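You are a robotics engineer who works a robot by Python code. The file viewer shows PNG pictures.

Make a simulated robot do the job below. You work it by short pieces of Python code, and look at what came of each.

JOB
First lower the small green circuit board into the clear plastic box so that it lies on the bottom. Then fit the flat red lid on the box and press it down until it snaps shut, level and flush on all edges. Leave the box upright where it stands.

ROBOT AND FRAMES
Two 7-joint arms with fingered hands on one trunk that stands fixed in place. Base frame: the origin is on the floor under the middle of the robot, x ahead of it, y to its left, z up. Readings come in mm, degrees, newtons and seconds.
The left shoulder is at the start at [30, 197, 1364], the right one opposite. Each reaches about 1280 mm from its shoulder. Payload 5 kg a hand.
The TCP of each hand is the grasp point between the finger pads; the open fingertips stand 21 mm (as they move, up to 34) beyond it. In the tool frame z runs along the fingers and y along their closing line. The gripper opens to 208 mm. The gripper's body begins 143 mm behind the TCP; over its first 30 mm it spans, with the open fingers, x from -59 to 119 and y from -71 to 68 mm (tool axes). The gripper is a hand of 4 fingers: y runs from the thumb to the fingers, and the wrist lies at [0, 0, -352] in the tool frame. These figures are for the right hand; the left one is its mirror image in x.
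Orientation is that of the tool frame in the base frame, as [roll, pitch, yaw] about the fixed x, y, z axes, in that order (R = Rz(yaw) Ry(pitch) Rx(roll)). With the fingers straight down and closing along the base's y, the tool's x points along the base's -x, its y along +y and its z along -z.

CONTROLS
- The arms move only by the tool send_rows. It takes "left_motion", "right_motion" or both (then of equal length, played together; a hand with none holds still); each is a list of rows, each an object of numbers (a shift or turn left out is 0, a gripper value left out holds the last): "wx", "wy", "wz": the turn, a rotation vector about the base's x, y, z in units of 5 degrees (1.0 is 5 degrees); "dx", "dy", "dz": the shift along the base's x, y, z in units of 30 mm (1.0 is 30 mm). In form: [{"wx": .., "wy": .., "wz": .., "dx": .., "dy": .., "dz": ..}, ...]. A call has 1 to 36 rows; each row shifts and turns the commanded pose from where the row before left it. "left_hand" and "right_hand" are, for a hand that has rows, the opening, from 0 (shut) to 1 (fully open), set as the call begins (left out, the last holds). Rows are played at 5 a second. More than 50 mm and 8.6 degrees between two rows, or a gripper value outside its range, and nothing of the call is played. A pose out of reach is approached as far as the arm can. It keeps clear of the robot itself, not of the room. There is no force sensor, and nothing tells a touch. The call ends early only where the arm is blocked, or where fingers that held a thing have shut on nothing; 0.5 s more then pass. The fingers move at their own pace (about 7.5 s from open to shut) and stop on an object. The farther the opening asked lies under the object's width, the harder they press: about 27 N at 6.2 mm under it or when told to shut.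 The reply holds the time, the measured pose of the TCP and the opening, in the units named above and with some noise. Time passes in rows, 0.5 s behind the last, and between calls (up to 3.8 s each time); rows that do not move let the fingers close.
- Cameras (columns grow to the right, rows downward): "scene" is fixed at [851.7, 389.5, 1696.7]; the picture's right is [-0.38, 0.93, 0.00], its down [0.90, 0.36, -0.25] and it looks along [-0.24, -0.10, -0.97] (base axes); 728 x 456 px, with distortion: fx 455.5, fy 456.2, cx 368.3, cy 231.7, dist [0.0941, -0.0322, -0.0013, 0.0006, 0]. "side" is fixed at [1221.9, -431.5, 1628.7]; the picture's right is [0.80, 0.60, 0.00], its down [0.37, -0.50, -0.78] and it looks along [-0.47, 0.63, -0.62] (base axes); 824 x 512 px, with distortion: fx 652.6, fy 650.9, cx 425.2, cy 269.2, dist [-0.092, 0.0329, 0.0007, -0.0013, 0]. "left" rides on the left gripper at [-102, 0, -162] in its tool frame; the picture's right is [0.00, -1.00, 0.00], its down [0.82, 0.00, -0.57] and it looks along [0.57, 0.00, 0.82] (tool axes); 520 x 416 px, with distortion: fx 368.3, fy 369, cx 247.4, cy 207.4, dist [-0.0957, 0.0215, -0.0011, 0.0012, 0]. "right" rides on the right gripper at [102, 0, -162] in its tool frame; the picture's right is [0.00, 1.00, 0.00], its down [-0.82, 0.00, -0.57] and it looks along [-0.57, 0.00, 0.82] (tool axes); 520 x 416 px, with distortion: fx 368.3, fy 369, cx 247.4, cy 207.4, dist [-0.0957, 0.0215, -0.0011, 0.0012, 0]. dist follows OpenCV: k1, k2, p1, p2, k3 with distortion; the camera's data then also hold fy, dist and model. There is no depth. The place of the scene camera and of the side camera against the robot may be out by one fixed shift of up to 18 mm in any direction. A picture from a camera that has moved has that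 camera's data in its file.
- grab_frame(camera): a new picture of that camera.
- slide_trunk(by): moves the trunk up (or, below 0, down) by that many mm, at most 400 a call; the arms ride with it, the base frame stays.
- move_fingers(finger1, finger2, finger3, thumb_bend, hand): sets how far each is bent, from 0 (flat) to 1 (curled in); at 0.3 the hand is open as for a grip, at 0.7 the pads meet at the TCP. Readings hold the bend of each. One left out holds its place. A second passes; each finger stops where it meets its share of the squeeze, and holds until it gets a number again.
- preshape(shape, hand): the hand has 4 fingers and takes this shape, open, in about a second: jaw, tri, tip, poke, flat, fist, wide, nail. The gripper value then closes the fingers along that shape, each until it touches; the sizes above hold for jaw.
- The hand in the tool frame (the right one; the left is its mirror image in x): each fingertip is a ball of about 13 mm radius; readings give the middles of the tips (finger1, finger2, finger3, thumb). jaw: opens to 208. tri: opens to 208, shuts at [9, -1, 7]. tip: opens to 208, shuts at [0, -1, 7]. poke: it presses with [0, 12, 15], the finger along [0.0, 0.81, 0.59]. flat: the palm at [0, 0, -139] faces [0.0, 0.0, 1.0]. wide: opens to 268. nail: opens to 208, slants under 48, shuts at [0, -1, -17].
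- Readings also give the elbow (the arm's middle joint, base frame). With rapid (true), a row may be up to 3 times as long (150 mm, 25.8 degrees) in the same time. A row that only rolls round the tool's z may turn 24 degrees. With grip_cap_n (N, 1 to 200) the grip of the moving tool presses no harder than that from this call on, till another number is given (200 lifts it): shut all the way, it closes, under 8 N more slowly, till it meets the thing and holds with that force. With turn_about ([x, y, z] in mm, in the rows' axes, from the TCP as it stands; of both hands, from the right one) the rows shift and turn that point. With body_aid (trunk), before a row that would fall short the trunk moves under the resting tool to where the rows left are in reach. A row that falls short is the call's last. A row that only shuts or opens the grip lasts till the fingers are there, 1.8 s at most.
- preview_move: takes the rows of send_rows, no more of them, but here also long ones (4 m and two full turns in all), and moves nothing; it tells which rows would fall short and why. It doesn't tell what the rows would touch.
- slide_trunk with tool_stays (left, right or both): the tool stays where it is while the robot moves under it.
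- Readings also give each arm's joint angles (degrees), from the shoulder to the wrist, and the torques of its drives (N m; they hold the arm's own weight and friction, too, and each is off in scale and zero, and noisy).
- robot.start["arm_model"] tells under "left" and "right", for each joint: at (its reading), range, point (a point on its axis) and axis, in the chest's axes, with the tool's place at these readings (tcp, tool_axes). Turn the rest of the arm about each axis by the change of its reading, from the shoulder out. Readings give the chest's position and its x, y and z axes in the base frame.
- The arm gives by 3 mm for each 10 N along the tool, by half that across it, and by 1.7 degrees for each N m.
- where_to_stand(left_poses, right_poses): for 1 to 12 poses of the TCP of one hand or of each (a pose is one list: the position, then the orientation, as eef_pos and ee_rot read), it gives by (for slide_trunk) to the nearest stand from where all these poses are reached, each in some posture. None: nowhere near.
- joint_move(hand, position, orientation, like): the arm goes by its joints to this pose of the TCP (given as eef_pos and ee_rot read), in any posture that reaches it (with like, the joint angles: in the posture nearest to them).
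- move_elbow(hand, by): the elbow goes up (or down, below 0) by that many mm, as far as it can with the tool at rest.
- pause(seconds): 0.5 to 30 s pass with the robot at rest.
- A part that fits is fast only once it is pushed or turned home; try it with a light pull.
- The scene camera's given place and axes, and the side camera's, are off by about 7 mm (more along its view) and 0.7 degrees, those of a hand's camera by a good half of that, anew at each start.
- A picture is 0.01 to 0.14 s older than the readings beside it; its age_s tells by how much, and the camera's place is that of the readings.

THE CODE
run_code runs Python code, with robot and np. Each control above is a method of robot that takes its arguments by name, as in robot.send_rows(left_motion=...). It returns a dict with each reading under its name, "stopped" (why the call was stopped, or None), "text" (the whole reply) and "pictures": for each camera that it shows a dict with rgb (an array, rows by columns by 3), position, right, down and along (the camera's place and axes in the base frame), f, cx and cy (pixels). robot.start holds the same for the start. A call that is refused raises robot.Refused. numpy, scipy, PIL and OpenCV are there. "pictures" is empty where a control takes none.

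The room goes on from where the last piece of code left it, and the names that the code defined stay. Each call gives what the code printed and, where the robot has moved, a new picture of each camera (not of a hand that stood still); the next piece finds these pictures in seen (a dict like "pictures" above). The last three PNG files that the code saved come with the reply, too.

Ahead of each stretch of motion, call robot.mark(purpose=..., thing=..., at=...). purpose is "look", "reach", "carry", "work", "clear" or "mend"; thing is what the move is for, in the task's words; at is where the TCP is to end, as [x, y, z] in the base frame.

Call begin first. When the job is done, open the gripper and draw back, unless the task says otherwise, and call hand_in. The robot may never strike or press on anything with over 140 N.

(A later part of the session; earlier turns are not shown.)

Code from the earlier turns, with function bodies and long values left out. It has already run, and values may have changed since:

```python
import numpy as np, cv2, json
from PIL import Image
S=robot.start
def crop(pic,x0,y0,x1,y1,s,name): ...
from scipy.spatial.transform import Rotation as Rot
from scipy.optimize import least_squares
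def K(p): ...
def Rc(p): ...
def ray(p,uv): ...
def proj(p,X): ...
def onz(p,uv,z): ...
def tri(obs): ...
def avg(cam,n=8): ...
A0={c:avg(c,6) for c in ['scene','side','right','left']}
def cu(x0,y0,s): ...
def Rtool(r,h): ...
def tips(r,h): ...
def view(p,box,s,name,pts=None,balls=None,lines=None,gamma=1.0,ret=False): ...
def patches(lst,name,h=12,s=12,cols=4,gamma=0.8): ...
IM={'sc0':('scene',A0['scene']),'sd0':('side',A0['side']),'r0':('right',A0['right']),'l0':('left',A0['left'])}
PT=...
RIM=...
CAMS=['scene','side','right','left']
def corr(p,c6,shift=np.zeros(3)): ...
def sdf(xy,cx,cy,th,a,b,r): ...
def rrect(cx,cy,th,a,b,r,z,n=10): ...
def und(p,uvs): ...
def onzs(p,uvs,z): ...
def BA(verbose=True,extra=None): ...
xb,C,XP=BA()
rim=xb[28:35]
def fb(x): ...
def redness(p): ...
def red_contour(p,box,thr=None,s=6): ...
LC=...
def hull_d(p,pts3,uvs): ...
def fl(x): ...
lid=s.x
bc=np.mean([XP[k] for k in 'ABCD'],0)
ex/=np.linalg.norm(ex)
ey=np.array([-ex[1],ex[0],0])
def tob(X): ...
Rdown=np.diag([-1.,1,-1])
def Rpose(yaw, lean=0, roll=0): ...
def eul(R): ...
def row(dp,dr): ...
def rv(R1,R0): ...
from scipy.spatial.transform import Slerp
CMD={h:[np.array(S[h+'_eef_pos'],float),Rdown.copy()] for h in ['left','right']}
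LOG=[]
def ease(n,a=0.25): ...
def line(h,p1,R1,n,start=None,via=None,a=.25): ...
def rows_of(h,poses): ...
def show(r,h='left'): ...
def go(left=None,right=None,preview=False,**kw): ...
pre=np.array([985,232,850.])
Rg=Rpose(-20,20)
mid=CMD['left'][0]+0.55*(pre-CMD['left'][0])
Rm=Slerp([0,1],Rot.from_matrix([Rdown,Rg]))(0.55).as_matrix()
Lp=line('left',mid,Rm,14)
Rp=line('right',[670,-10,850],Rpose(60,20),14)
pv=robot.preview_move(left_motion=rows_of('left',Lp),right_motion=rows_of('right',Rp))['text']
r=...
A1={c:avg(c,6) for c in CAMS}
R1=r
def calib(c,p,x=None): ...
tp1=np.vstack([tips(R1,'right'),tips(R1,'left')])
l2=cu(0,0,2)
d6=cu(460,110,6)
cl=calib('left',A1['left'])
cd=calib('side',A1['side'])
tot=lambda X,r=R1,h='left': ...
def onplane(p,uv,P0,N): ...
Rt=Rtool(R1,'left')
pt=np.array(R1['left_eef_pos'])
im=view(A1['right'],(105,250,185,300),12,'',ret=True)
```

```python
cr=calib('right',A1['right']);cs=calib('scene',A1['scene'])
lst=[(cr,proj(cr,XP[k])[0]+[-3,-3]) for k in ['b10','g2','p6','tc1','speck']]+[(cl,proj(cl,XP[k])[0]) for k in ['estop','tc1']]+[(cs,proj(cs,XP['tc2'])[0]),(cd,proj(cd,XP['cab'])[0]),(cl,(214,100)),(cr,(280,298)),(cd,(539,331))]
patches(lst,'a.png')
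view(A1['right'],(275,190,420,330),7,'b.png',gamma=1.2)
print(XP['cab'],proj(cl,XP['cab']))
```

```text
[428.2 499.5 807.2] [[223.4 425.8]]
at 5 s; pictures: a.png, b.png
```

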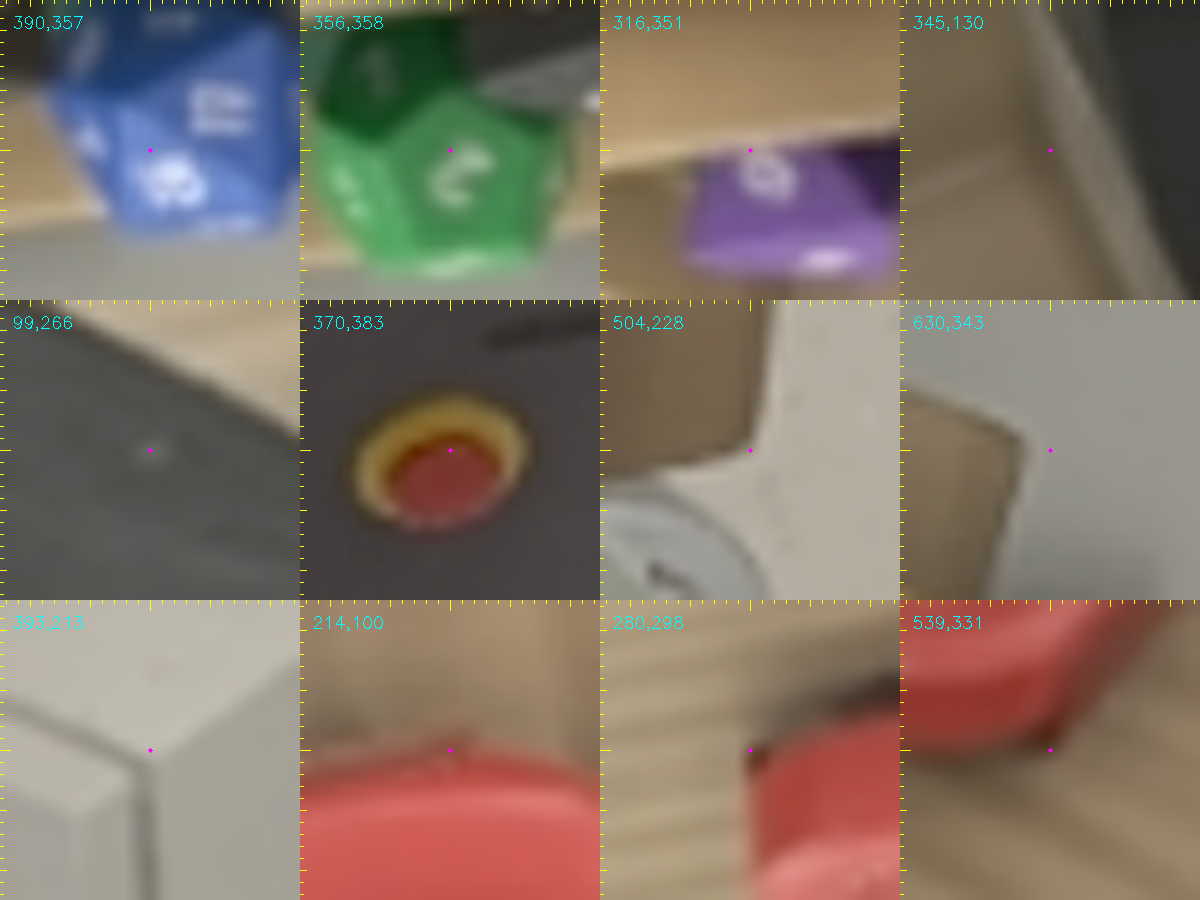

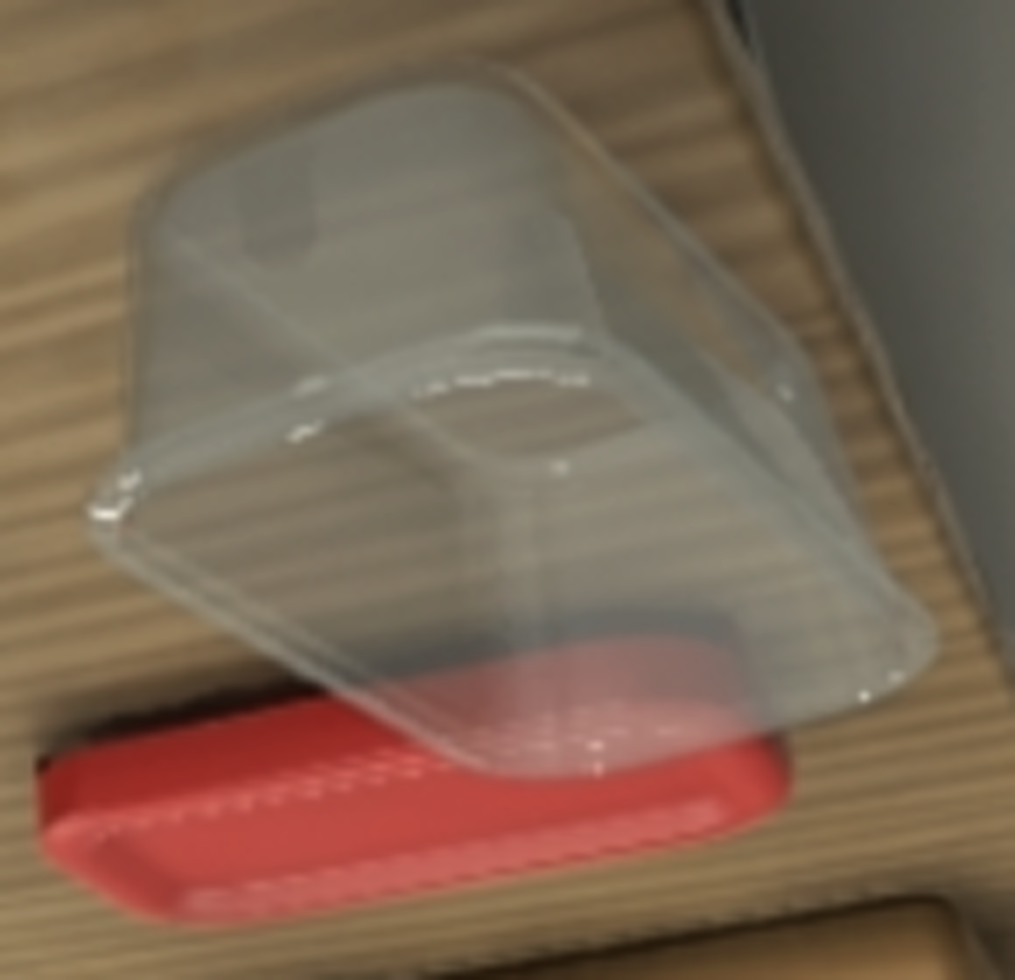

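```python
IM['r1']=('right',A1['right']);IM['l1']=('left',A1['left'])
RD={'r0':S,'l0':S,'r1':R1,'l1':R1}
r12=cu(105,250,12);r7=cu(275,190,7)
PT['b10'][0]['r1']=(391.8,359.8);PT['g2'][0]['r1']=(357.0,360.2);PT['p6'][0]['r1']=(317.4,353.1);PT['speck'][0]['r1']=(99.1,266.2)
PT['g5'][0]['r1']=(356.2,367.5)
PT['usb'][0]['r1']=r12(473,279);PT['cap'][0]['r1']=r12(334,341);PT['A'][0]['r1']=r12(567,171);PT['B'][0]['r1']=r12(818,392);PT['D'][0]['r1']=r12(170,226)
PT['estop'][0]['l1']=(369.2,383.9);PT['tc1'][0]['l1']=(504.3,228.3);PT['tc2'][0]['sc0']=(628.2,341.6);PT['cab'][0]['sd0']=(392.3,214.3)
RIM['r1']=[r7(*q) for q in [(108,520),(130,555),(300,660),(440,745),(520,768),(598,765),(865,695),(915,660),(300,433),(430,390),(510,374),(580,380)]]
LC['l1']=np.array([q for q in red_contour(A1['left'],(140,90,275,265)) if not(q[0]<175 and 150<q[1]<205) and not(q[1]<112 and 165<q[0]<220)])
LC['r1']=np.array([q for q in red_contour(A1['right'],(270,275,400,330)) if (q[0]<320 or q[1]>302) and not(q[0]<285 and q[1]<303)])
LC['sd0']=np.array([q for q in LC['sd0'] if not(q[0]>536 and q[1]>312)])
def BA(verbose=True,extra=None,nex=0,ex0=None):
    names=list(PT);H=[i for i in IM if IM[i][0] in('left','right')];nh=len(H)*6
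    X0=[tri([(calib(*IM[i]),uv) for i,uv in PT[n][0].items()])[0] for n in names]
    x0=np.r_[xb[:35],lid,np.zeros(nh),np.ravel(X0),ex0 if nex else []]
    def cams(x):
        o={}
        for i,(c,p) in IM.items():
            c6=x[6*CAMS.index(c):6*CAMS.index(c)+6]
            if i in H:o[i]=corr(p,c6+x[43+6*H.index(i):49+6*H.index(i)])
            else:o[i]=corr(p,c6,x[24:27])
        return o
    def pts(x): return x[43+nh:43+nh+3*len(names)].reshape(-1,3)
    def f(x,pr=False):
        C=cams(x);res=[]
        res+=list(x[0:6]/[4,4,7,.45,.45,.45])+list(x[6:12]/[4,4,7,.45,.45,.45])+list(x[12:18]/[2.5,2.5,4,.27,.27,.27])+list(x[18:24]/[2.5,2.5,4,.27,.27,.27])+list(x[24:27]/7)
        res+=list(x[43:43+nh]/np.tile([.8,.8,.8,.1,.1,.1],len(H)))
        zt=x[27]
        for n,Xn in zip(names,pts(x)):
            ob,dz,sg=PT[n];e={}
            for i,uv in ob.items(): e[i]=proj(C[i],Xn)[0]-uv;res+=list(e[i]/sg)
            if dz is not None: res.append((Xn[2]-zt-dz)/0.8)
            if pr: print(n,Xn,{k:np.round(v,1).tolist() for k,v in e.items()})
        for i,uvs in RIM.items():
            e=hull_d(C[i],rrect(*x[28:35])[:-1],uvs);res+=list(e/0.6)
            if pr: print('rim',i,e)
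        l=x[35:43];M=np.vstack([rrect(*l[:6],l[6])[:-1],rrect(*l[:6],l[7])[:-1]])
        for i,u in LC.items():
            e=hull_d(C[i],M,u[::4]);res+=list(e/0.9)
            if pr: print('lid',i,len(e),e.mean().round(2),e.std().round(2))
        if extra: res+=list(extra(x,C,pr))
        return np.array(res)
    s=least_squares(f,x0,loss='soft_l1',f_scale=2,x_scale='jac',max_nfev=25)
    x=s.x;sg=np.sqrt(np.diag(np.linalg.pinv(s.jac.T@s.jac)))
    if verbose: f(x,True)
    with np.printoptions(precision=2,linewidth=150):
        print('cams',x[:24].reshape(4,6),'shift',x[24:27]);print(H,x[43:43+nh].reshape(-1,6));print('table',x[27].round(1),sg[27].round(1),'rim',x[28:35],sg[28:35],'\nlid',x[35:43],'cost',s.cost)
    return x,cams(x),dict(zip(names,pts(x)))
import time;t0=time.time()
xb,C,XP=BA();print(time.time()-t0)
```

```text
A [952.8 200.8 748. ] {'sc0': [-0.1, 0.1], 'sd0': [-0.3, -0.0], 'r0': [-0.1, 0.4], 'r1': [0.4, 0.0]}
B [970.9 267.9 748.2] {'sc0': [-0.0, -0.1], 'r0': [-0.2, 0.2], 'r1': [0.2, 0.2]}
C [1022.8  254.9  748.5] {'sc0': [0.1, 0.1], 'sd0': [-0.1, 0.1]}
D [1004.4  187.5  748.6] {'sc0': [-0.5, -0.2], 'sd0': [0.4, 0.1], 'r0': [-0.2, 0.2], 'r1': [0.9, -0.2]}
usb [969.8 203.6 757.2] {'sc0': [0.1, 0.1], 'sd0': [-0.1, 0.1], 'r0': [0.0, -0.0], 'r1': [-0.1, 0.1]}
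cap [1001.7  211.7  755.1] {'sc0': [-0.0, -0.0], 'sd0': [0.0, -0.2], 'r0': [0.1, 0.0], 'r1': [-0.2, -0.2]}
speck [1027.   168.5  748.3] {'sc0': [0.1, 0.1], 'sd0': [-0.0, 0.1], 'r0': [-0.1, -0.1], 'r1': [0.1, 0.1]}
k1 [782.3 705.8 797.2] {'sc0': [0.0, 0.1], 'sd0': [-0.2, -0.0]}
b10 [753.3 784.4 802.5] {'sc0': [0.0, -0.0], 'sd0': [-0.1, -0.3], 'r1': [-0.3, -0.2]}
g2 [834.1 784.8 793.3] {'sc0': [0.0, -0.0], 'sd0': [-0.1, -0.3], 'r1': [-0.3, -0.2]}
g5 [842.6 805.3 806.7] {'sc0': [-0.1, -0.0], 'sd0': [0.3, -0.0], 'r1': [0.3, -0.0]}
p6 [899.9 697.8 783.8] {'sc0': [-0.2, -0.0], 'sd0': [0.2, -0.4], 'r1': [0.1, -0.3]}
tc1 [638.   90.3 745.6] {'sc0': [-0.3, 0.1], 'sd0': [0.1, -0.6], 'l1': [0.2, 0.0]}
tc2 [638.3 847.7 746. ] {'l0': [0.1, 0.2], 'sd0': [-0.4, 0.9], 'sc0': [0.3, 0.5]}
estop [-211.6  144.5  272.7] {'sc0': [-0.1, 0.0], 'l0': [-0.0, 0.1], 'l1': [-0.0, 0.0]}
cab [430.6 496.4 805.9] {'sc0': [-0.5, -0.2], 'l0': [-0.3, 0.1], 'sd0': [0.3, -0.0]}
rim sc0 [ 0.3  0.1 -0.2 -0.  -0.  -0.1 -0.4 -0.3  0.5  0.5  0.3  0.2  0.1  0.3
 -0.2  0.   0.1  0.1 -0.1  0.1]
rim sd0 [ 0.2 -0.4  0.1 -0.   0.   0.2 -0.1  0.  -0.2 -0.  -0.1 -0.2  0.1  0.
  0.2  0.3  0.7]
rim r0 [ 0.   0.1 -0.1  0.3 -0.   0.5  0.  -0.3]
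rim l0 [ 0.2  0.1  0.5  0.6 -0.7]
rim r1 [-0.  -1.5 -0.4  0.3 -0.  -0.  -0.2 -0.6 -0.6 -0.7 -0.1 -0.5]
lid sc0 29 0.03 0.19
lid sd0 23 0.13 0.35
lid l0 12 -0.14 0.22
lid l1 39 0.03 0.16
lid r1 23 -0.27 1.02
cams [[ 2.81  0.77  4.97  0.34  0.14  0.3 ]
 [-2.45  2.57 -4.94 -0.12 -0.02 -0.17]
 [-1.5   2.32  1.08  0.97 -0.    0.14]
 [ 0.88 -0.64  3.75  0.13 -0.04 -0.07]] shift [-2.88 -3.08 -9.88]
['r0', 'l0', 'r1', 'l1'] [[-0.15  0.01 -0.26  0.01  0.03 -0.03]
 [-0.08  0.24  0.01  0.06  0.    0.01]
 [-0.    0.2   0.31  0.05 -0.03  0.05]
 [ 0.17 -0.3   0.13 -0.04 -0.01 -0.02]]
table 746.8 2.9 rim [689.51 250.6   99.51  78.65  42.65  24.27 805.09] [1.5  1.79 0.31 0.5  0.31 0.94 2.65] 
lid [771.23 438.68  -0.13  84.9   49.1   31.16 755.55 770.85] cost 46.19942627020225
12.211479663848877
at 5 s; pictures: none, as the robot has not moved
```

```python
import inspect
zt=xb[27];rim=xb[28:35];lid=xb[35:43]
def boardframe():
    global bc,ex,ey
    bc=np.mean([XP[k] for k in 'ABCD'],0);ex=(XP['B']-XP['A']+XP['C']-XP['D']);ex[2]=0;ex/=np.linalg.norm(ex);ey=np.array([-ex[1],ex[0],0])
    return np.degrees(np.arctan2(ex[1],ex[0]))
byaw=boardframe();print(byaw,tob(XP['usb']))
def fromb(x,y,z): return np.r_[(bc+x*ex+y*ey)[:2],zt+z]
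for lean in [9,10,11,12,13,14]:
    Rg=Rpose(byaw-90,lean,3);pg=fromb(-28.3,8.5,15)-Rg@[0,0,7]
    p0,R0=CMD['left']
    w=pg-352*Rg[:,2]
    print(lean,pg,np.linalg.norm(w-[30,197,1364]),robot.preview_move(left_motion=[row(pg-p0,rv(Rg,R0))])['text'].split('\n')[0])
```

```text
74.8209011772973 [-28.   11.   10.3]
9 [971.  202.6 768.7] 917.2535105276143 every row is in reach
10 [970.9 202.6 768.7] 911.8143350717689 every row is in reach
11 [970.7 202.6 768.7] 906.4345539014802 every row is in reach
12 [970.6 202.7 768.7] 901.1168840905899 every row is in reach
13 [970.5 202.7 768.6] 895.8640658039022 every row is in reach
14 [970.4 202.7 768.6] 890.6788605324671 every row is in reach
at 5 s; pictures: scene, side
```

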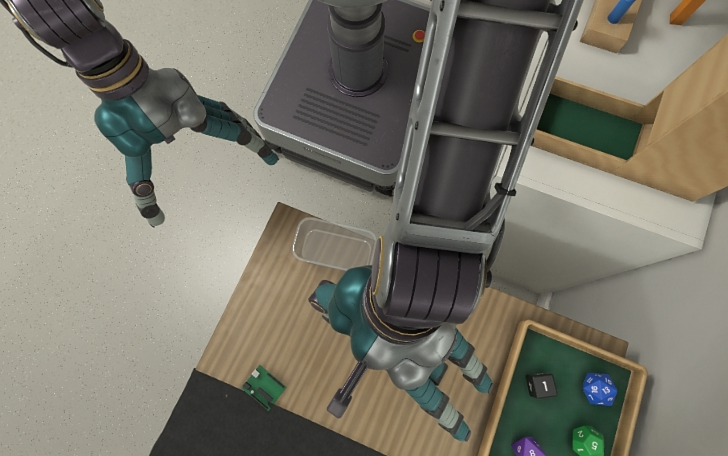

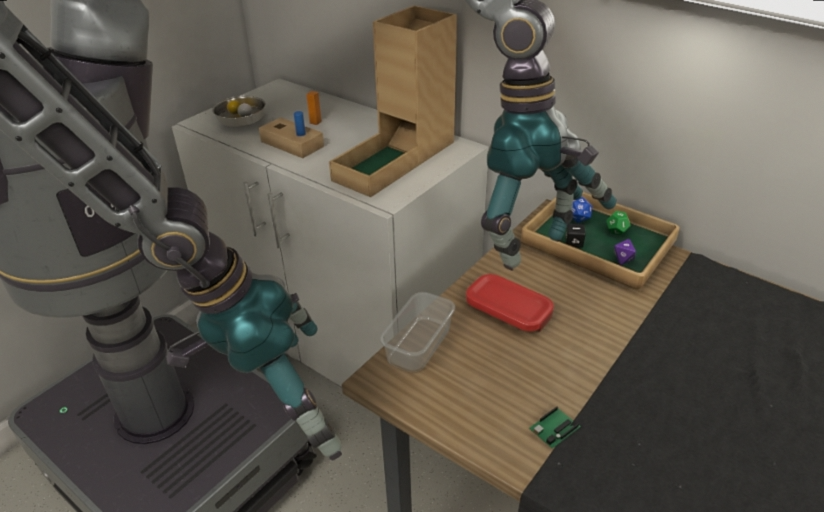

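```python
Rg=Rpose(byaw-90,12,3);pg=fromb(-28.3,8.5,15)-Rg@[0,0,7]
robot.mark(purpose='reach',thing='small green circuit board',at=[float(v) for v in pg])
r=go(line('left',pg+[0,0,28],Rg,14,via=[pg+[-10,14,90]]),left_hand=0.12)
A2={c:avg(c,6) for c in CAMS};R2=r
tp2=tips(R2,'left')
print(tot(A2['left']['position'],R2))
view(calib('left',A2['left']),(130,20,370,260),4,'a.png',balls=tp2,pts=[XP[k] for k in ['A','B','C','D','usb','cap','speck']])
view(calib('side',A2['side']),(490,340,610,460),8,'b.png',balls=tp2,gamma=.7)
view(calib('right',A2['right']),(85,245,215,375),7,'c.png',balls=tp2,gamma=.7)
```

```text
t 8.1 stopped None
left pos [970.9, 202.2, 799.8] err [ 0.3 -0.5  3.1] roterr [-0.1  0.4  0.3] w 24.8 tip [0.0, 0.65, 0.0, 0.65]
 tips [[-37.4, 163.9, -19.6], [0.0, 25.5, 8.9], [36.4, 164.2, -18.7], [-0.3, -27.9, 5.0]]
 tips base [[1044.4, 350.7, 834.3], [979.3, 226.8, 792.3], [975.0, 370.3, 818.6], [965.0, 175.2, 793.6]]
 q [-1.8, 83.4, -19.7, 43.0, 0.0, 41.5, 74.2] tau [-18.26, -67.5, 2.04, -17.51, -0.35, -1.19, 0.24] chest [7.1, -0.6, 1362.1]
[-103.2    0.1 -162.7]
at 8 s; pictures: scene, left, side, a.png, b.png, c.png
```

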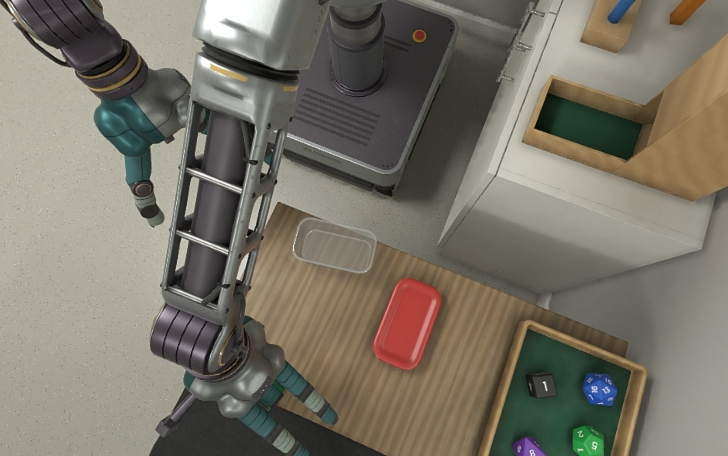

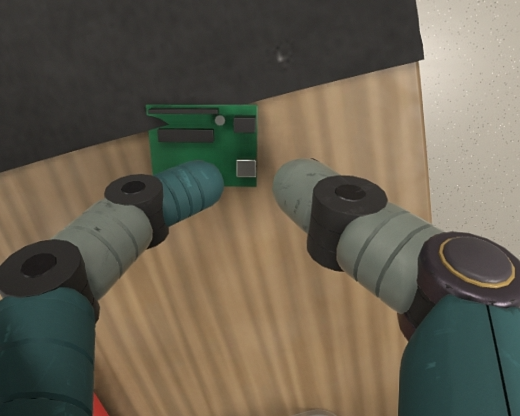

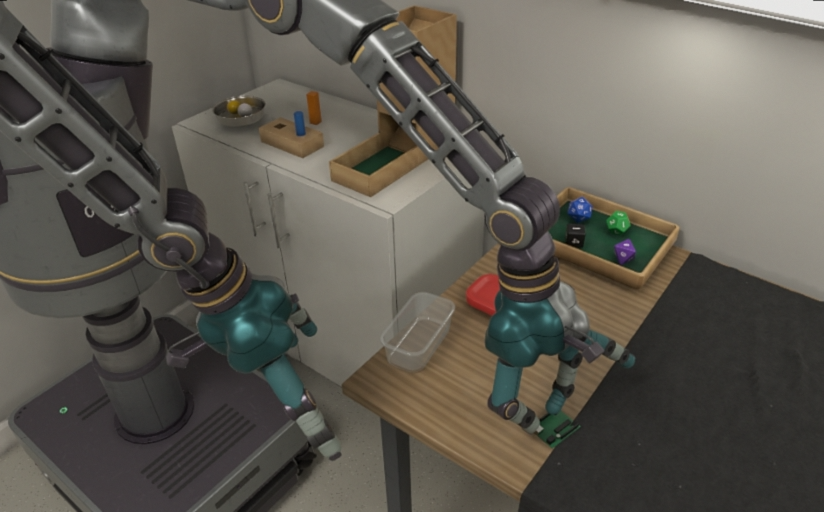

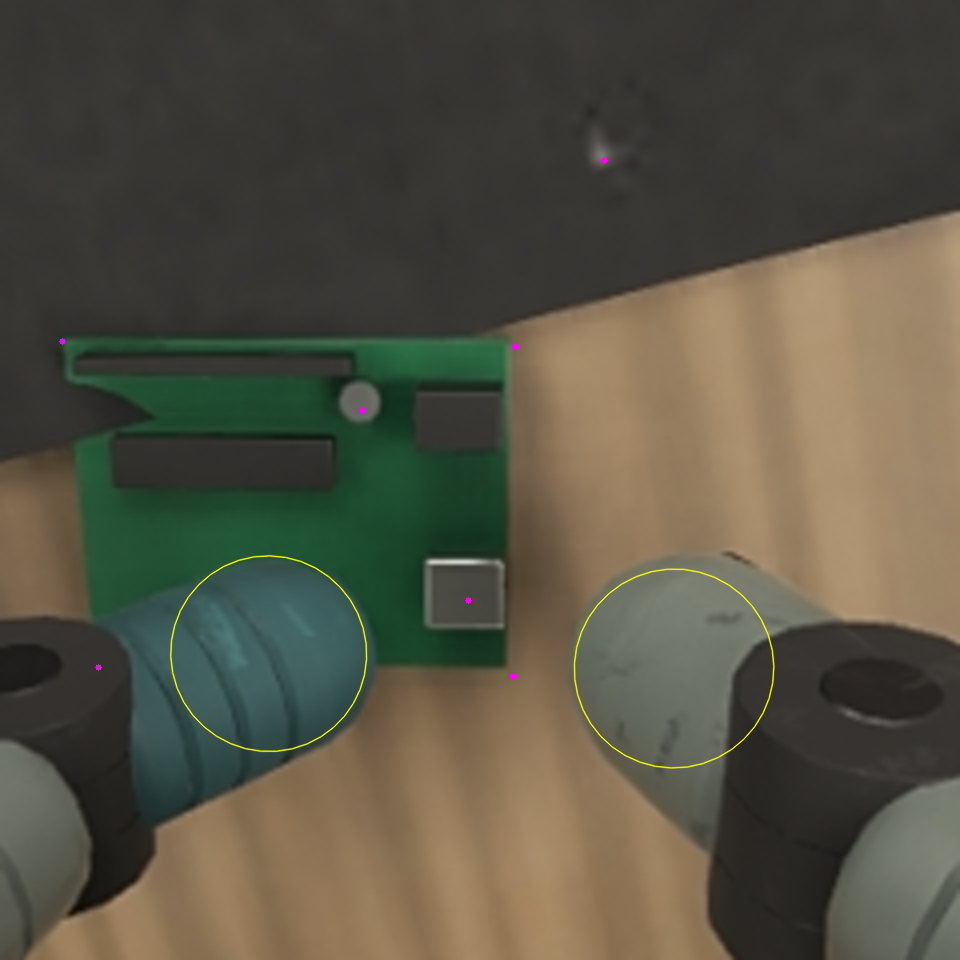

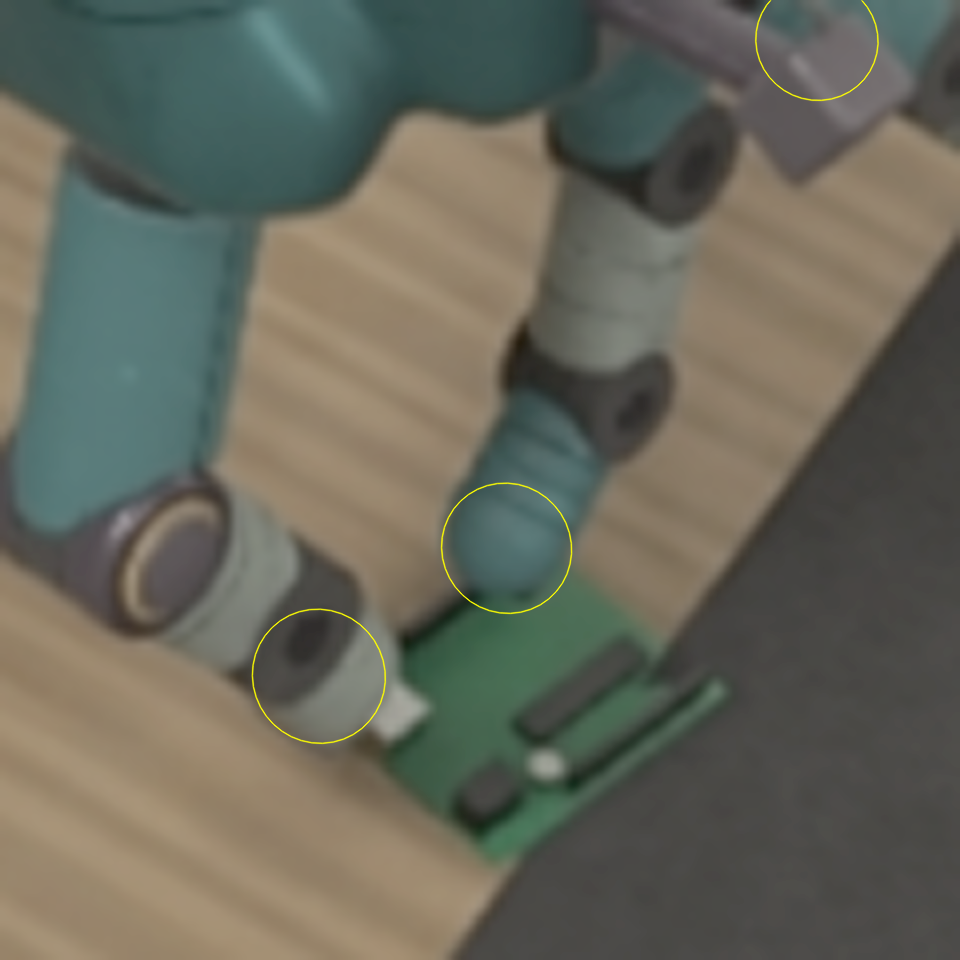

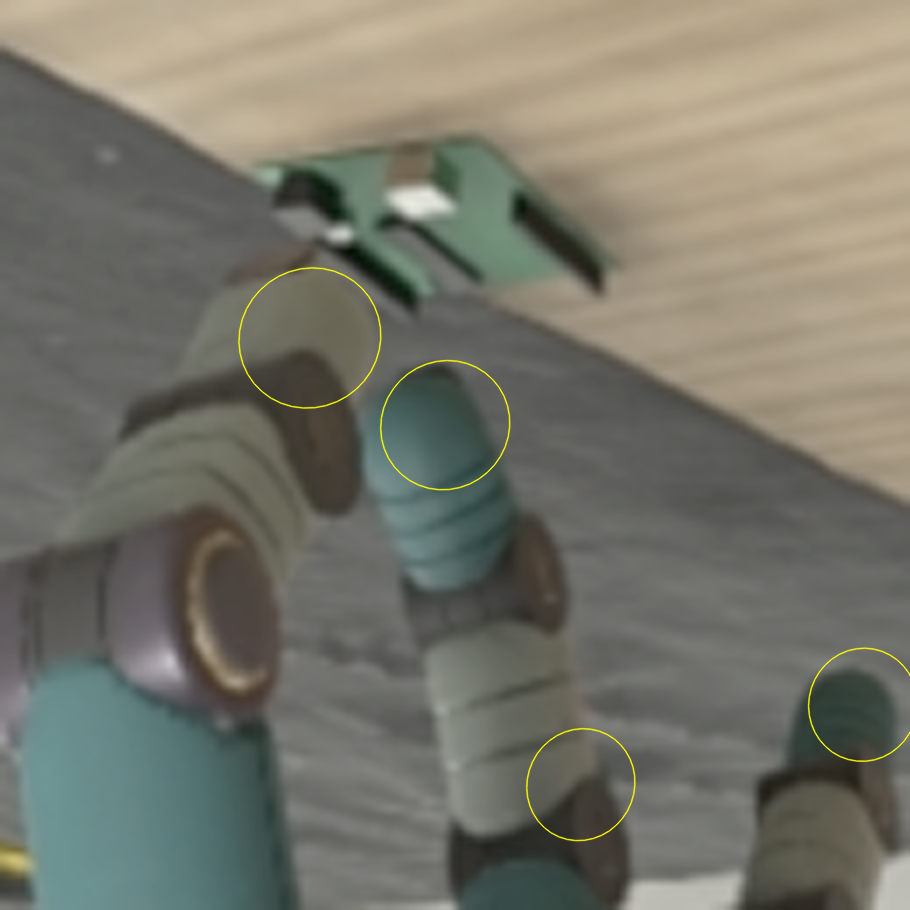

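```python
IM['l2']=('left',A2['left'])
l4=cu(130,20,4);d8b=cu(490,340,8);r7b=cu(85,245,7)
print(A2['right']['position'],A1['right']['position'],r7b(107,154),r7b(420,201),PT['usb'][0]['r1'])
IM['r2']=('right',A2['right'])
PT['speck'][0]['r2']=r7b(107,154);PT['usb'][0]['r2']=r7b(420,201);PT['cap'][0]['r2']=r7b(339,235)
PT['A'][0]['l2']=l4(506,666);PT['C'][0]['l2']=l4(63,339);PT['D'][0]['l2']=l4(510,341);PT['usb'][0]['l2']=l4(464,594);PT['cap'][0]['l2']=l4(359.5,402);PT['speck'][0]['l2']=l4(599,153)
PT['fb']=({'l2':l4(282,655),'sd0':d8b(508,540),'r2':r7b(425,432)},None,.8)
PT['tb']=({'l2':l4(685,668),'sd0':d8b(330,678),'r2':r7b(296,345)},None,.8)
PT['th']=({'l2':l4(882,690),'sd0':d8b(311,640),'r2':r7b(327,440)},None,.6)
PT['fh']=({'l2':l4(15,668),'sd0':d8b(634,407),'r2':r7b(543,572)},None,.6)
PT['tm']=({'l2':(476,259),'sd0':d8b(176,562),'r2':r7b(236,607)},None,1.)
def extra(x,C,pr):
    names=list(PT);n0=len(x)-3*len(names);X=x[n0:].reshape(-1,3)
    return np.r_[(X[names.index('fb')]-tp2[1])/1.5,(X[names.index('tb')]-tp2[3])/1.5]
xb,C,XP=BA(extra=extra,verbose=False)
zt=xb[27];rim=xb[28:35];lid=xb[35:43];byaw=boardframe();print(byaw,bc)
for k in ['A','B','C','D','usb','cap','fb','tb']:print(k,XP[k],tob(XP[k]))
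for k in ['fb','tb','th','fh','tm']:print(k,tot(XP[k],R2))
print([tob(t) for t in tp2])
for n,u,z in [('usb1',(425,560),10.6),('usb2',(503,628),10.6),('chip1',(333,489),5.9),('chip2',(113,438),5.9),('hd1',(353,375),10),('hd2',(73,358),10)]:print(n,tob(onz(C['l2'],l4(*u),zt+z)))
```

```text
[ 595.6 -142.8  967.7] [ 595.2 -141.9  969.4] (99.85714285714286, 266.57142857142856) (144.57142857142856, 273.2857142857143) (143.95833333333334, 272.7916666666667)
cams [[ 3.57 -0.18  5.14  0.48  0.1   0.43]
 [-1.96  3.68 -5.41 -0.12 -0.04 -0.03]
 [-1.74  0.17  3.7   0.99 -0.18  0.17]
 [-1.46  0.04  7.61 -0.12 -0.15 -0.1 ]] shift [ -4.02  -3.26 -12.62]
['r0', 'l0', 'r1', 'l1', 'l2', 'r2'] [[-0.06 -0.15  0.03 -0.04  0.04 -0.03]
 [-0.44  0.05 -0.    0.07  0.05  0.06]
 [-0.03 -0.66  0.4  -0.   -0.01  0.07]
 [ 0.1  -0.2   0.17 -0.03  0.02 -0.01]
 [ 0.19  0.16  0.05 -0.06 -0.09 -0.07]
 [-0.07  0.89 -0.3   0.12 -0.06 -0.01]]
table 741.8 1.3 rim [688.9  251.94  99.64  78.8   42.72  24.34 800.5 ] [1.02 1.1  0.29 0.43 0.29 0.95 1.31] 
lid [770.53 440.62  -0.04  84.98  49.2   31.17 750.8  766.17] cost 232.31831510745008
75.08583016096426 [987.8 229.9 743.3]
A [953.3 203.1 742.8] [-34.8  26.4   1. ]
B [971.  270.1 743.2] [34.5 26.6  1.4]
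C [1022.4  256.7  743.5] [ 34.8 -26.6   1.7]
D [1004.4  189.7  743.7] [-34.6 -26.4   1.9]
usb [969.9 205.6 752.4] [-28.1  11.1  10.6]
cap [1002.   213.6  750.2] [-12.1 -17.9   8.3]
fb [979.3 225.8 793.3] [-6.2  7.1 51.5]
tb [965.4 175.5 793.9] [-58.3   7.6  52.1]
fb [-0.5 24.6  7.9]
tb [ -0.7 -27.4   4.8]
th [-12.2 -45.1 -19.4]
fh [-8.5 54.2 -9.2]
tm [-12.3 -80.3 -63.6]
[array([131.3, -23.5,  92.5]), array([-5.2,  7.4, 50.5]), array([132.4,  48.6,  76.8]), array([-58.7,   7.9,  51.8])]
usb1 [-22.    5.8  10.6]
usb2 [-34.2  16.6  10.6]
chip1 [-7.4 -4.1  5.9]
chip2 [ 26.9 -11.9   5.9]
hd1 [-11.4 -22.3  10. ]
hd2 [ 30.9 -24.7  10. ]
at 8 s; pictures: none, as the robot has not moved
```

```python
for n in PT:
    print(n,{i:np.round(proj(C[i],XP[n])[0]-uv,1).tolist() for i,uv in PT[n][0].items()})
def epi(i,uv,d0,d1):
    o,d=ray(C[i],uv);return np.array([o+d*t for t in np.linspace(d0,d1,12)])
Ls=[epi('sd0',PT[k][0]['sd0'],950,1150) for k in ['th','fh','tm']]+[epi('r2',PT[k][0]['r2'],450,620) for k in ['th','fh','tm']]
Ls=[L[((L-C['l2']['position'])@C['l2']['along'])/np.linalg.norm(L-C['l2']['position'],axis=1)>.7] for L in Ls]
view(C['l2'],(0,0,520,416),2,'a.png',lines=[L for L in Ls if len(L)>1])
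```

```text
A {'sc0': [0.0, 0.4], 'sd0': [0.2, -0.0], 'r0': [0.1, 0.5], 'r1': [0.4, -0.0], 'l2': [0.3, 0.1]}
B {'sc0': [0.0, -0.0], 'r0': [-0.2, 0.1], 'r1': [0.2, 0.2]}
C {'sc0': [0.1, -0.3], 'sd0': [-0.3, 0.1], 'l2': [-0.1, -0.2]}
D {'sc0': [-0.3, -0.3], 'sd0': [0.5, -0.1], 'r0': [-0.1, 0.1], 'r1': [1.2, -0.2], 'l2': [0.1, -0.2]}
usb {'sc0': [0.1, 0.1], 'sd0': [0.0, -0.0], 'r0': [0.1, -0.1], 'r1': [-0.0, 0.2], 'r2': [0.3, 0.0], 'l2': [0.2, -0.1]}
cap {'sc0': [-0.1, -0.0], 'sd0': [0.2, -0.1], 'r0': [0.0, -0.0], 'r1': [-0.3, -0.2], 'r2': [0.0, -0.0], 'l2': [-0.0, 0.1]}
speck {'sc0': [0.1, 0.1], 'sd0': [0.2, 0.1], 'r0': [-0.1, -0.1], 'r1': [0.1, 0.1], 'r2': [0.3, 0.1], 'l2': [0.1, -0.1]}
k1 {'sc0': [0.0, 0.2], 'sd0': [-0.2, -0.0]}
b10 {'sc0': [0.0, -0.0], 'sd0': [-0.2, -0.3], 'r1': [-0.3, -0.2]}
g2 {'sc0': [0.0, 0.0], 'sd0': [-0.2, -0.3], 'r1': [-0.3, -0.2]}
g5 {'sc0': [-0.1, -0.0], 'sd0': [0.2, 0.1], 'r1': [0.2, 0.0]}
p6 {'sc0': [-0.2, 0.0], 'sd0': [0.1, -0.3], 'r1': [0.1, -0.2]}
tc1 {'sc0': [-0.3, -0.2], 'sd0': [0.0, -0.8], 'l1': [0.1, -0.3]}
tc2 {'l0': [0.0, 0.4], 'sd0': [-0.4, 1.0], 'sc0': [0.2, 0.8]}
estop {'sc0': [-0.2, 0.1], 'l0': [-0.1, 0.2], 'l1': [-0.1, 0.0]}
cab {'sc0': [-0.4, -0.1], 'l0': [-0.2, 0.2], 'sd0': [0.3, 0.0]}
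fb {'l2': [-0.1, -0.3], 'sd0': [-0.5, -0.2], 'r2': [0.5, -0.2]}
tb {'l2': [0.0, -0.5], 'sd0': [-1.2, -1.7], 'r2': [0.0, -0.2]}
th {'l2': [-0.6, 0.3], 'sd0': [-2.9, 1.5], 'r2': [-20.1, 0.5]}
fh {'l2': [-0.5, 0.5], 'sd0': [-0.5, 1.4], 'r2': [-11.4, -0.6]}
tm {'l2': [-0.9, 0.3], 'sd0': [-5.4, 2.3], 'r2': [-26.0, 1.6]}
at 8 s; pictures: a.png
```

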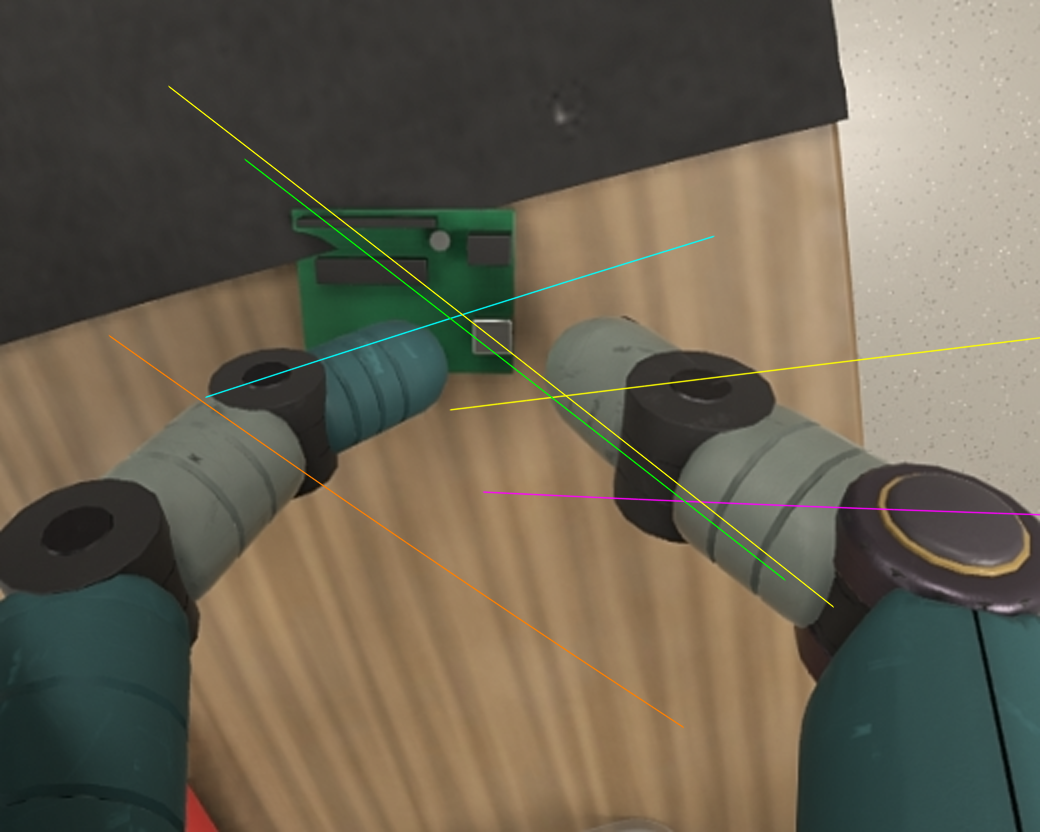

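```python
MIR={k:PT[k][0].pop('r2') for k in ['th','fh','tm']}
Rt2=Rtool(R2,'left');pt2=np.array(R2['left_eef_pos'])
def extra(x,C,pr):
    names=list(PT);n0=len(x)-3*len(names);X=x[n0:].reshape(-1,3);o=[]
    for k,uv in MIR.items():
        Y=X[names.index(k)];Y=Y-2*((Y-pt2)@Rt2[:,0])*Rt2[:,0];e=proj(C['r2'],Y)[0]-uv;o+=list(e/1.2)
        if pr:print(k,e)
    return np.r_[o,(X[names.index('fb')]-tp2[1])/1.5,(X[names.index('tb')]-tp2[3])/1.5]
xb,C,XP=BA(extra=extra,verbose=False);extra(xb,C,True)
zt=xb[27];rim=xb[28:35];lid=xb[35:43];byaw=boardframe();print(byaw,bc)
for k in ['A','B','C','D','usb','cap','fb','tb']:print(k,XP[k],tob(XP[k]))
for k in ['fb','tb','th','fh','tm']:print(k,tot(XP[k],R2),{i:np.round(proj(C[i],XP[k])[0]-uv,1).tolist() for i,uv in PT[k][0].items()})
print([tob(t) for t in tp2])
for n,u,xx in [('fm',(38,264),-17),('fh',l4(15,668),-15),('th',l4(882,690),-19),('tm',(476,259),-23)]:print(n,tot(onplane(C['l2'],u,pt2+xx*Rt2[:,0],Rt2[:,0]),R2))
```

```text
cams [[ 3.15  0.55  5.88  0.34  0.06  0.45]
 [-2.08  2.68 -5.34 -0.04  0.03 -0.09]
 [-0.63  0.15  3.4   0.95 -0.13  0.24]
 [-0.55 -0.89  7.36  0.15  0.01  0.08]] shift [ -2.88  -2.3  -10.97]
['r0', 'l0', 'r1', 'l1', 'l2', 'r2'] [[-0.21 -0.2  -0.16 -0.02  0.05 -0.03]
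 [-0.24  0.15 -0.03  0.05  0.01  0.03]
 [-0.13 -0.52  0.35 -0.01 -0.03  0.02]
 [-0.01 -0.4   0.2  -0.05  0.01 -0.02]
 [ 0.18  0.14  0.06  0.02 -0.02  0.  ]
 [ 0.28  0.78 -0.05  0.11 -0.04  0.04]]
table 741.5 1.2 rim [688.2  252.42  99.65  78.87  42.77  24.33 800.35] [0.83 1.08 0.29 0.43 0.29 0.95 1.23] 
lid [769.74 441.25  -0.    85.25  49.32  31.28 750.5  765.72] cost 57.89508082457798
th [ 0.4 -0.2]
fh [0.6 0.1]
tm [-0.1  1.2]
75.17164662224299 [987.3 230.4 743.1]
A [952.8 203.5 742.6] [-34.8  26.5   1. ]
B [970.5 270.5 742.9] [34.5 26.5  1.4]
C [1021.9  257.4  743.3] [ 35.  -26.5   1.7]
D [1004.1  190.1  743.4] [-34.7 -26.5   1.9]
usb [969.4 206.  752.1] [-28.2  11.1  10.6]
cap [1001.6  214.1  749.9] [-12.1 -18.    8.3]
fb [978.9 226.  793.1] [-6.4  7.  51.5]
tb [965.2 175.6 793.7] [-58.7   7.4  52.2]
fb [ 0.  24.7  8.1] {'l2': [-0.3, -0.2], 'sd0': [-0.7, -0.0], 'r2': [0.1, -0.2]}
tb [ -0.4 -27.5   5. ] {'l2': [-0.2, -0.3], 'sd0': [-1.4, -1.4], 'r2': [-0.6, -0.3]}
th [-16.7 -43.3 -25.8] {'l2': [-0.0, -0.1], 'sd0': [-0.3, -0.3]}
fh [-13.1  51.2 -16.9] {'l2': [-0.0, 0.1], 'sd0': [0.1, 0.4]}
tm [-18.7 -75.7 -69.5] {'l2': [-0.1, -0.2], 'sd0': [-0.6, 0.3]}
[array([130.9, -24.3,  92.8]), array([-5.5,  6.8, 50.8]), array([132.1,  47.8,  77.1]), array([-59.1,   7.4,  52.1])]
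fm [-17.   68.8 -71.2]
fh [-15.   50.1 -19.8]
th [-19.  -42.1 -29.6]
tm [-23.  -71.6 -74.2]
at 8 s; pictures: none, as the robot has not moved
```

```python
pg=CMD['left'][0]+2.9*ex+2.2*ey+[0,0,-36.5]
robot.mark(purpose='reach',thing='small green circuit board',at=[float(v) for v in pg+[0,0,3]])
r=go(line('left',pg,None,7,via=[pg+[0,0,20]],a=.4))
A3={c:avg(c,6) for c in ['left','right','side']};R3=r
tp3=tips(R3,'left');print([tob(t) for t in tp3])
def look3(A,r,pts=None):
    t=tips(r,'left')
    view(calib('left',A['left']),(130,70,370,260),4,'a.png',balls=t,pts=pts)
    view(calib('side',A['side']),(490,360,610,470),7,'b.png',gamma=.7)
    im=view(calib('right',A['right']),(95,245,205,335),9,'',gamma=.7,ret=True);Image.fromarray(im[::-1,::-1]).save('c.png')
look3(A3,r,[XP[k] for k in ['A','B','C','D','usb','cap','speck']])
```

```text
t 9.8 stopped None
left pos [968.5, 205.2, 767.1] err [-0.7 -0.8  6.9] roterr [-0.4  0.1  0.1] w 25.0 tip [0.0, 0.65, 0.0, 0.65]
 tips [[-37.4, 163.9, -19.6], [0.0, 25.5, 8.9], [36.4, 164.2, -18.7], [-0.7, -26.9, 4.5]]
 tips base [[1042.0, 353.7, 801.6], [977.0, 229.7, 759.6], [972.8, 373.4, 785.4], [963.1, 179.0, 761.6]]
 q [-0.3, 86.7, -19.5, 40.1, 0.2, 40.5, 73.7] tau [-17.31, -62.44, 1.9, -15.91, -0.56, -1.02, 0.31] chest [7.0, -0.6, 1362.4]
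[array([133.2, -21.3,  60. ]), array([-3.3,  9.8, 18. ]), array([134.5,  50.6,  43.8]), array([-55.8,  10.2,  20.1])]
at 10 s; pictures: scene, left, side, a.png, b.png, c.png
```

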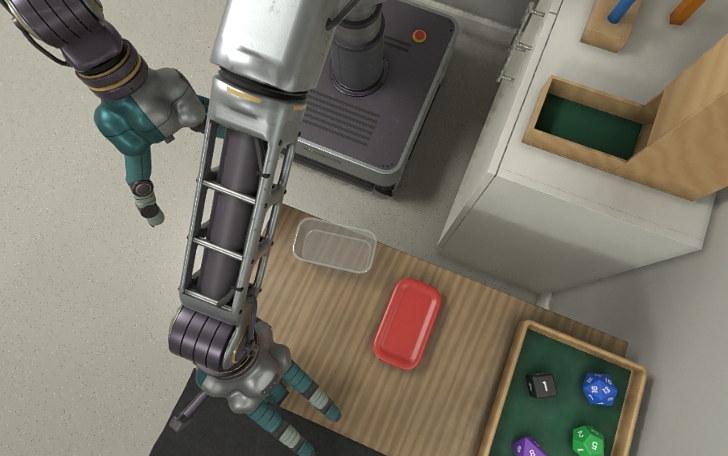

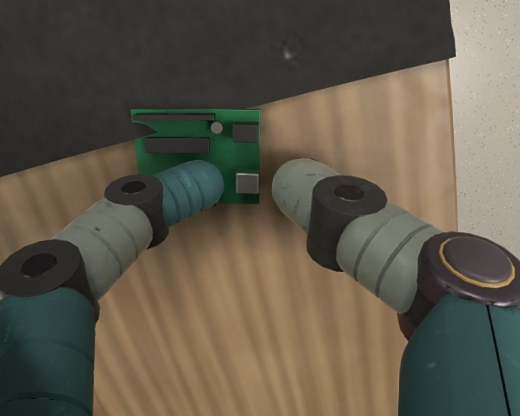

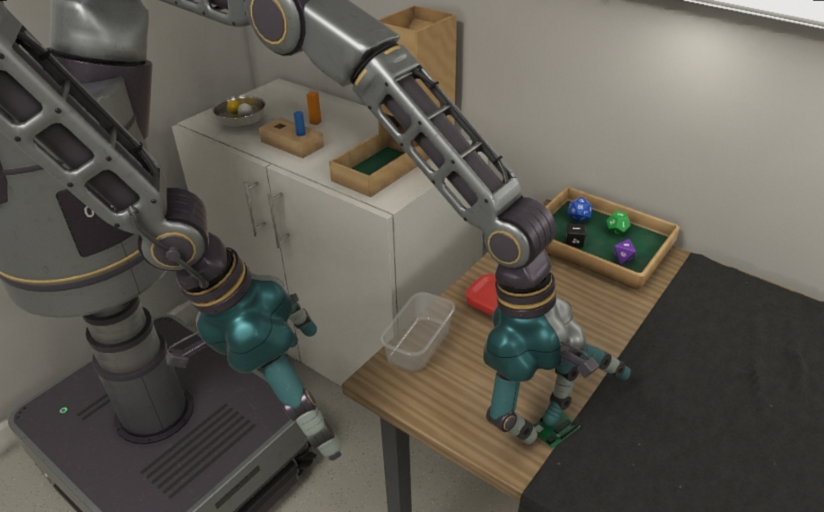

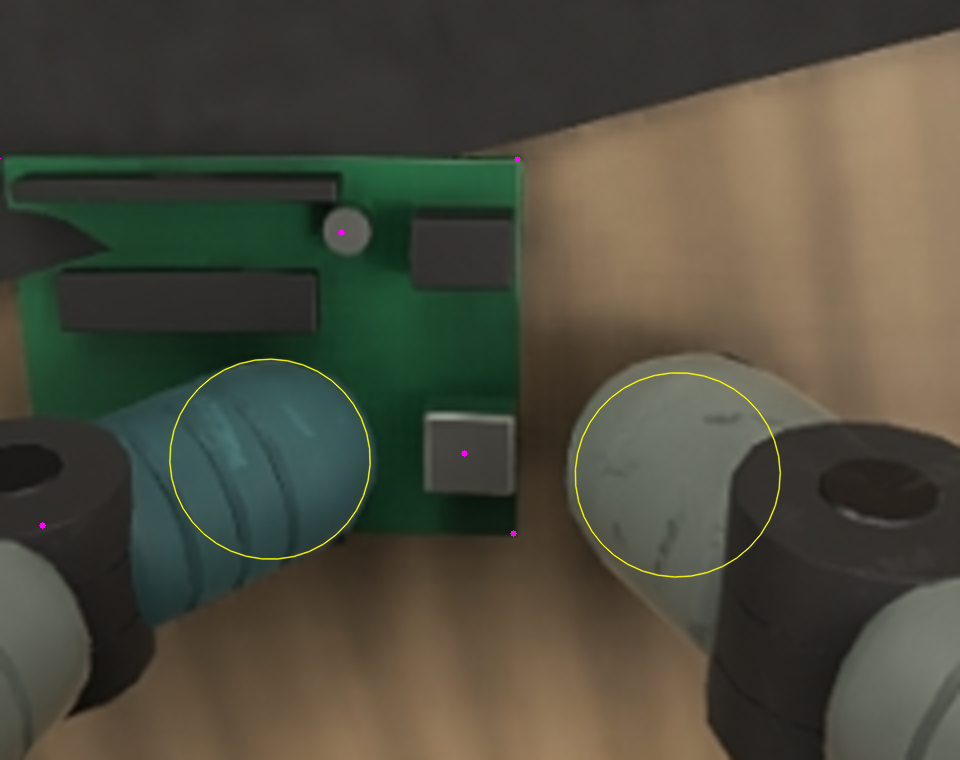

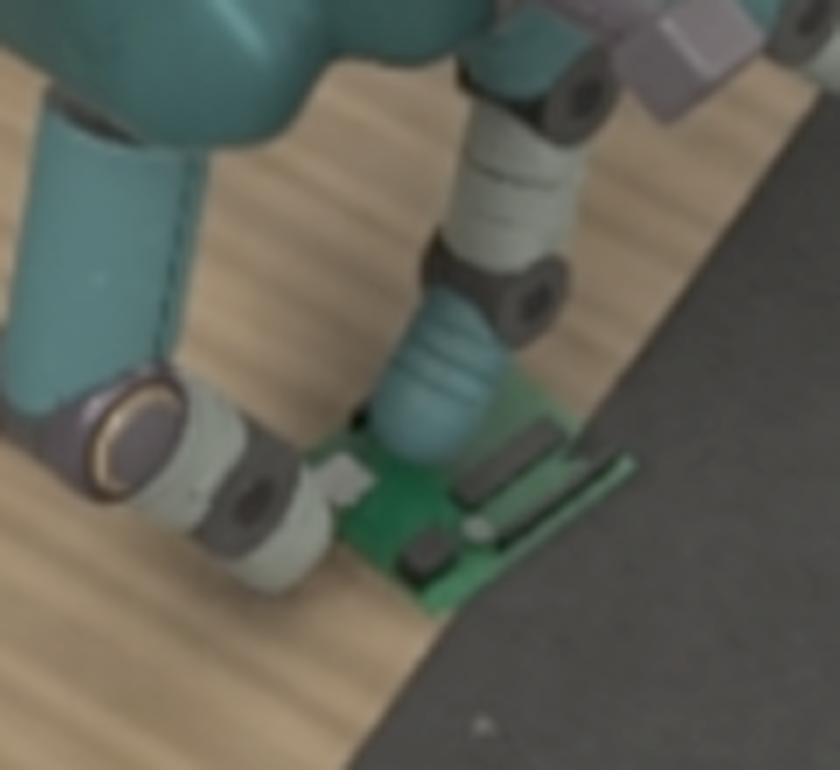

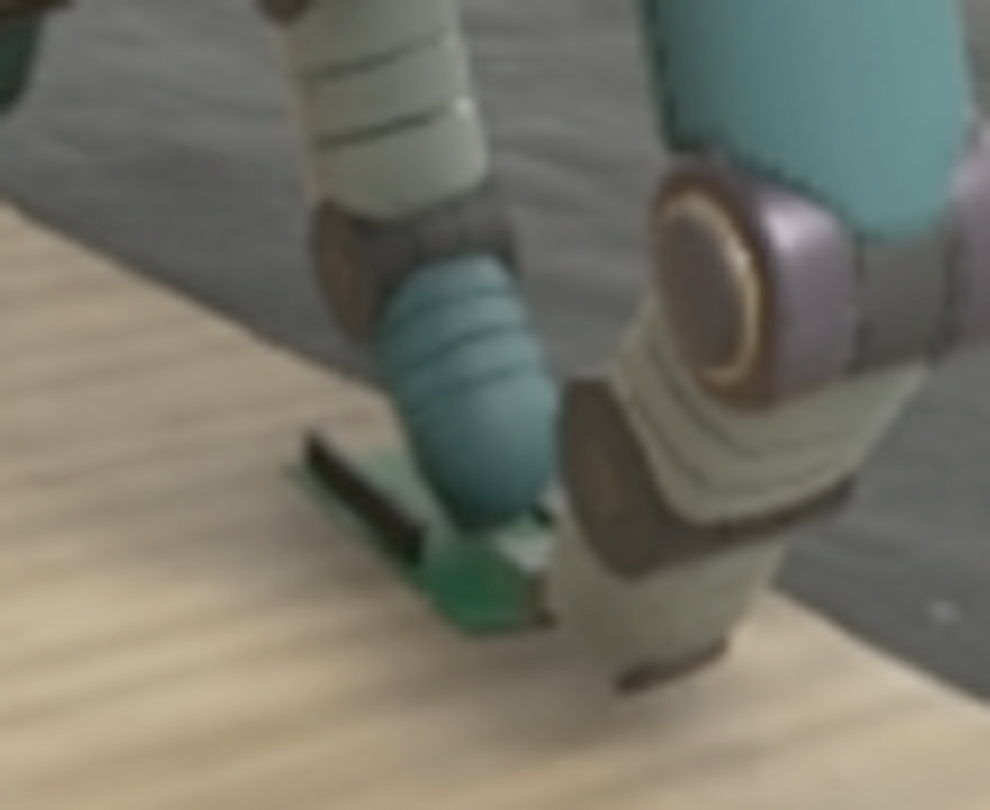

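```python
def hold(h,n): return [(CMD[h][0].copy(),CMD[h][1].copy())]*n
ps=line('left',CMD['left'][0]+[0,0,1.5],None,2);ps+=[ps[-1]]*4
r=go(ps,left_hand=0.0,grip_cap_n=10)
A4={c:avg(c,4) for c in ['left','right','side']};R4=r
print([tob(t) for t in tips(r,'left')])
look3(A4,r,[XP[k] for k in ['A','B','C','D','usb','cap','speck']])
```

```text
t 12.1 stopped None
left pos [968.3, 202.8, 767.6] err [-0.9 -3.2  5.9] roterr [ 0.  -0.   0.2] w 0.1 tip [0.12, 0.71, 0.12, 0.7]
 tips [[-36.9, 146.1, -6.1], [-0.2, 10.3, 8.2], [37.2, 145.6, -6.8], [0.2, -15.1, 5.5]]
 tips base [[1039.4, 334.1, 789.0], [972.9, 212.7, 760.2], [969.3, 353.1, 774.2], [965.4, 188.3, 761.4]]
 q [-0.5, 86.6, -19.7, 40.5, 0.1, 40.3, 73.9] tau [-18.51, -63.67, 2.75, -15.74, -0.19, -1.32, 0.32] chest [7.1, -0.6, 1362.3]
[array([113.6, -23.8,  47.4]), array([-20.8,   9.4,  18.6]), array([114. ,  48.8,  32.7]), array([-46.3,  10.4,  19.8])]
at 12 s; pictures: scene, left, side, a.png, b.png, c.png
```

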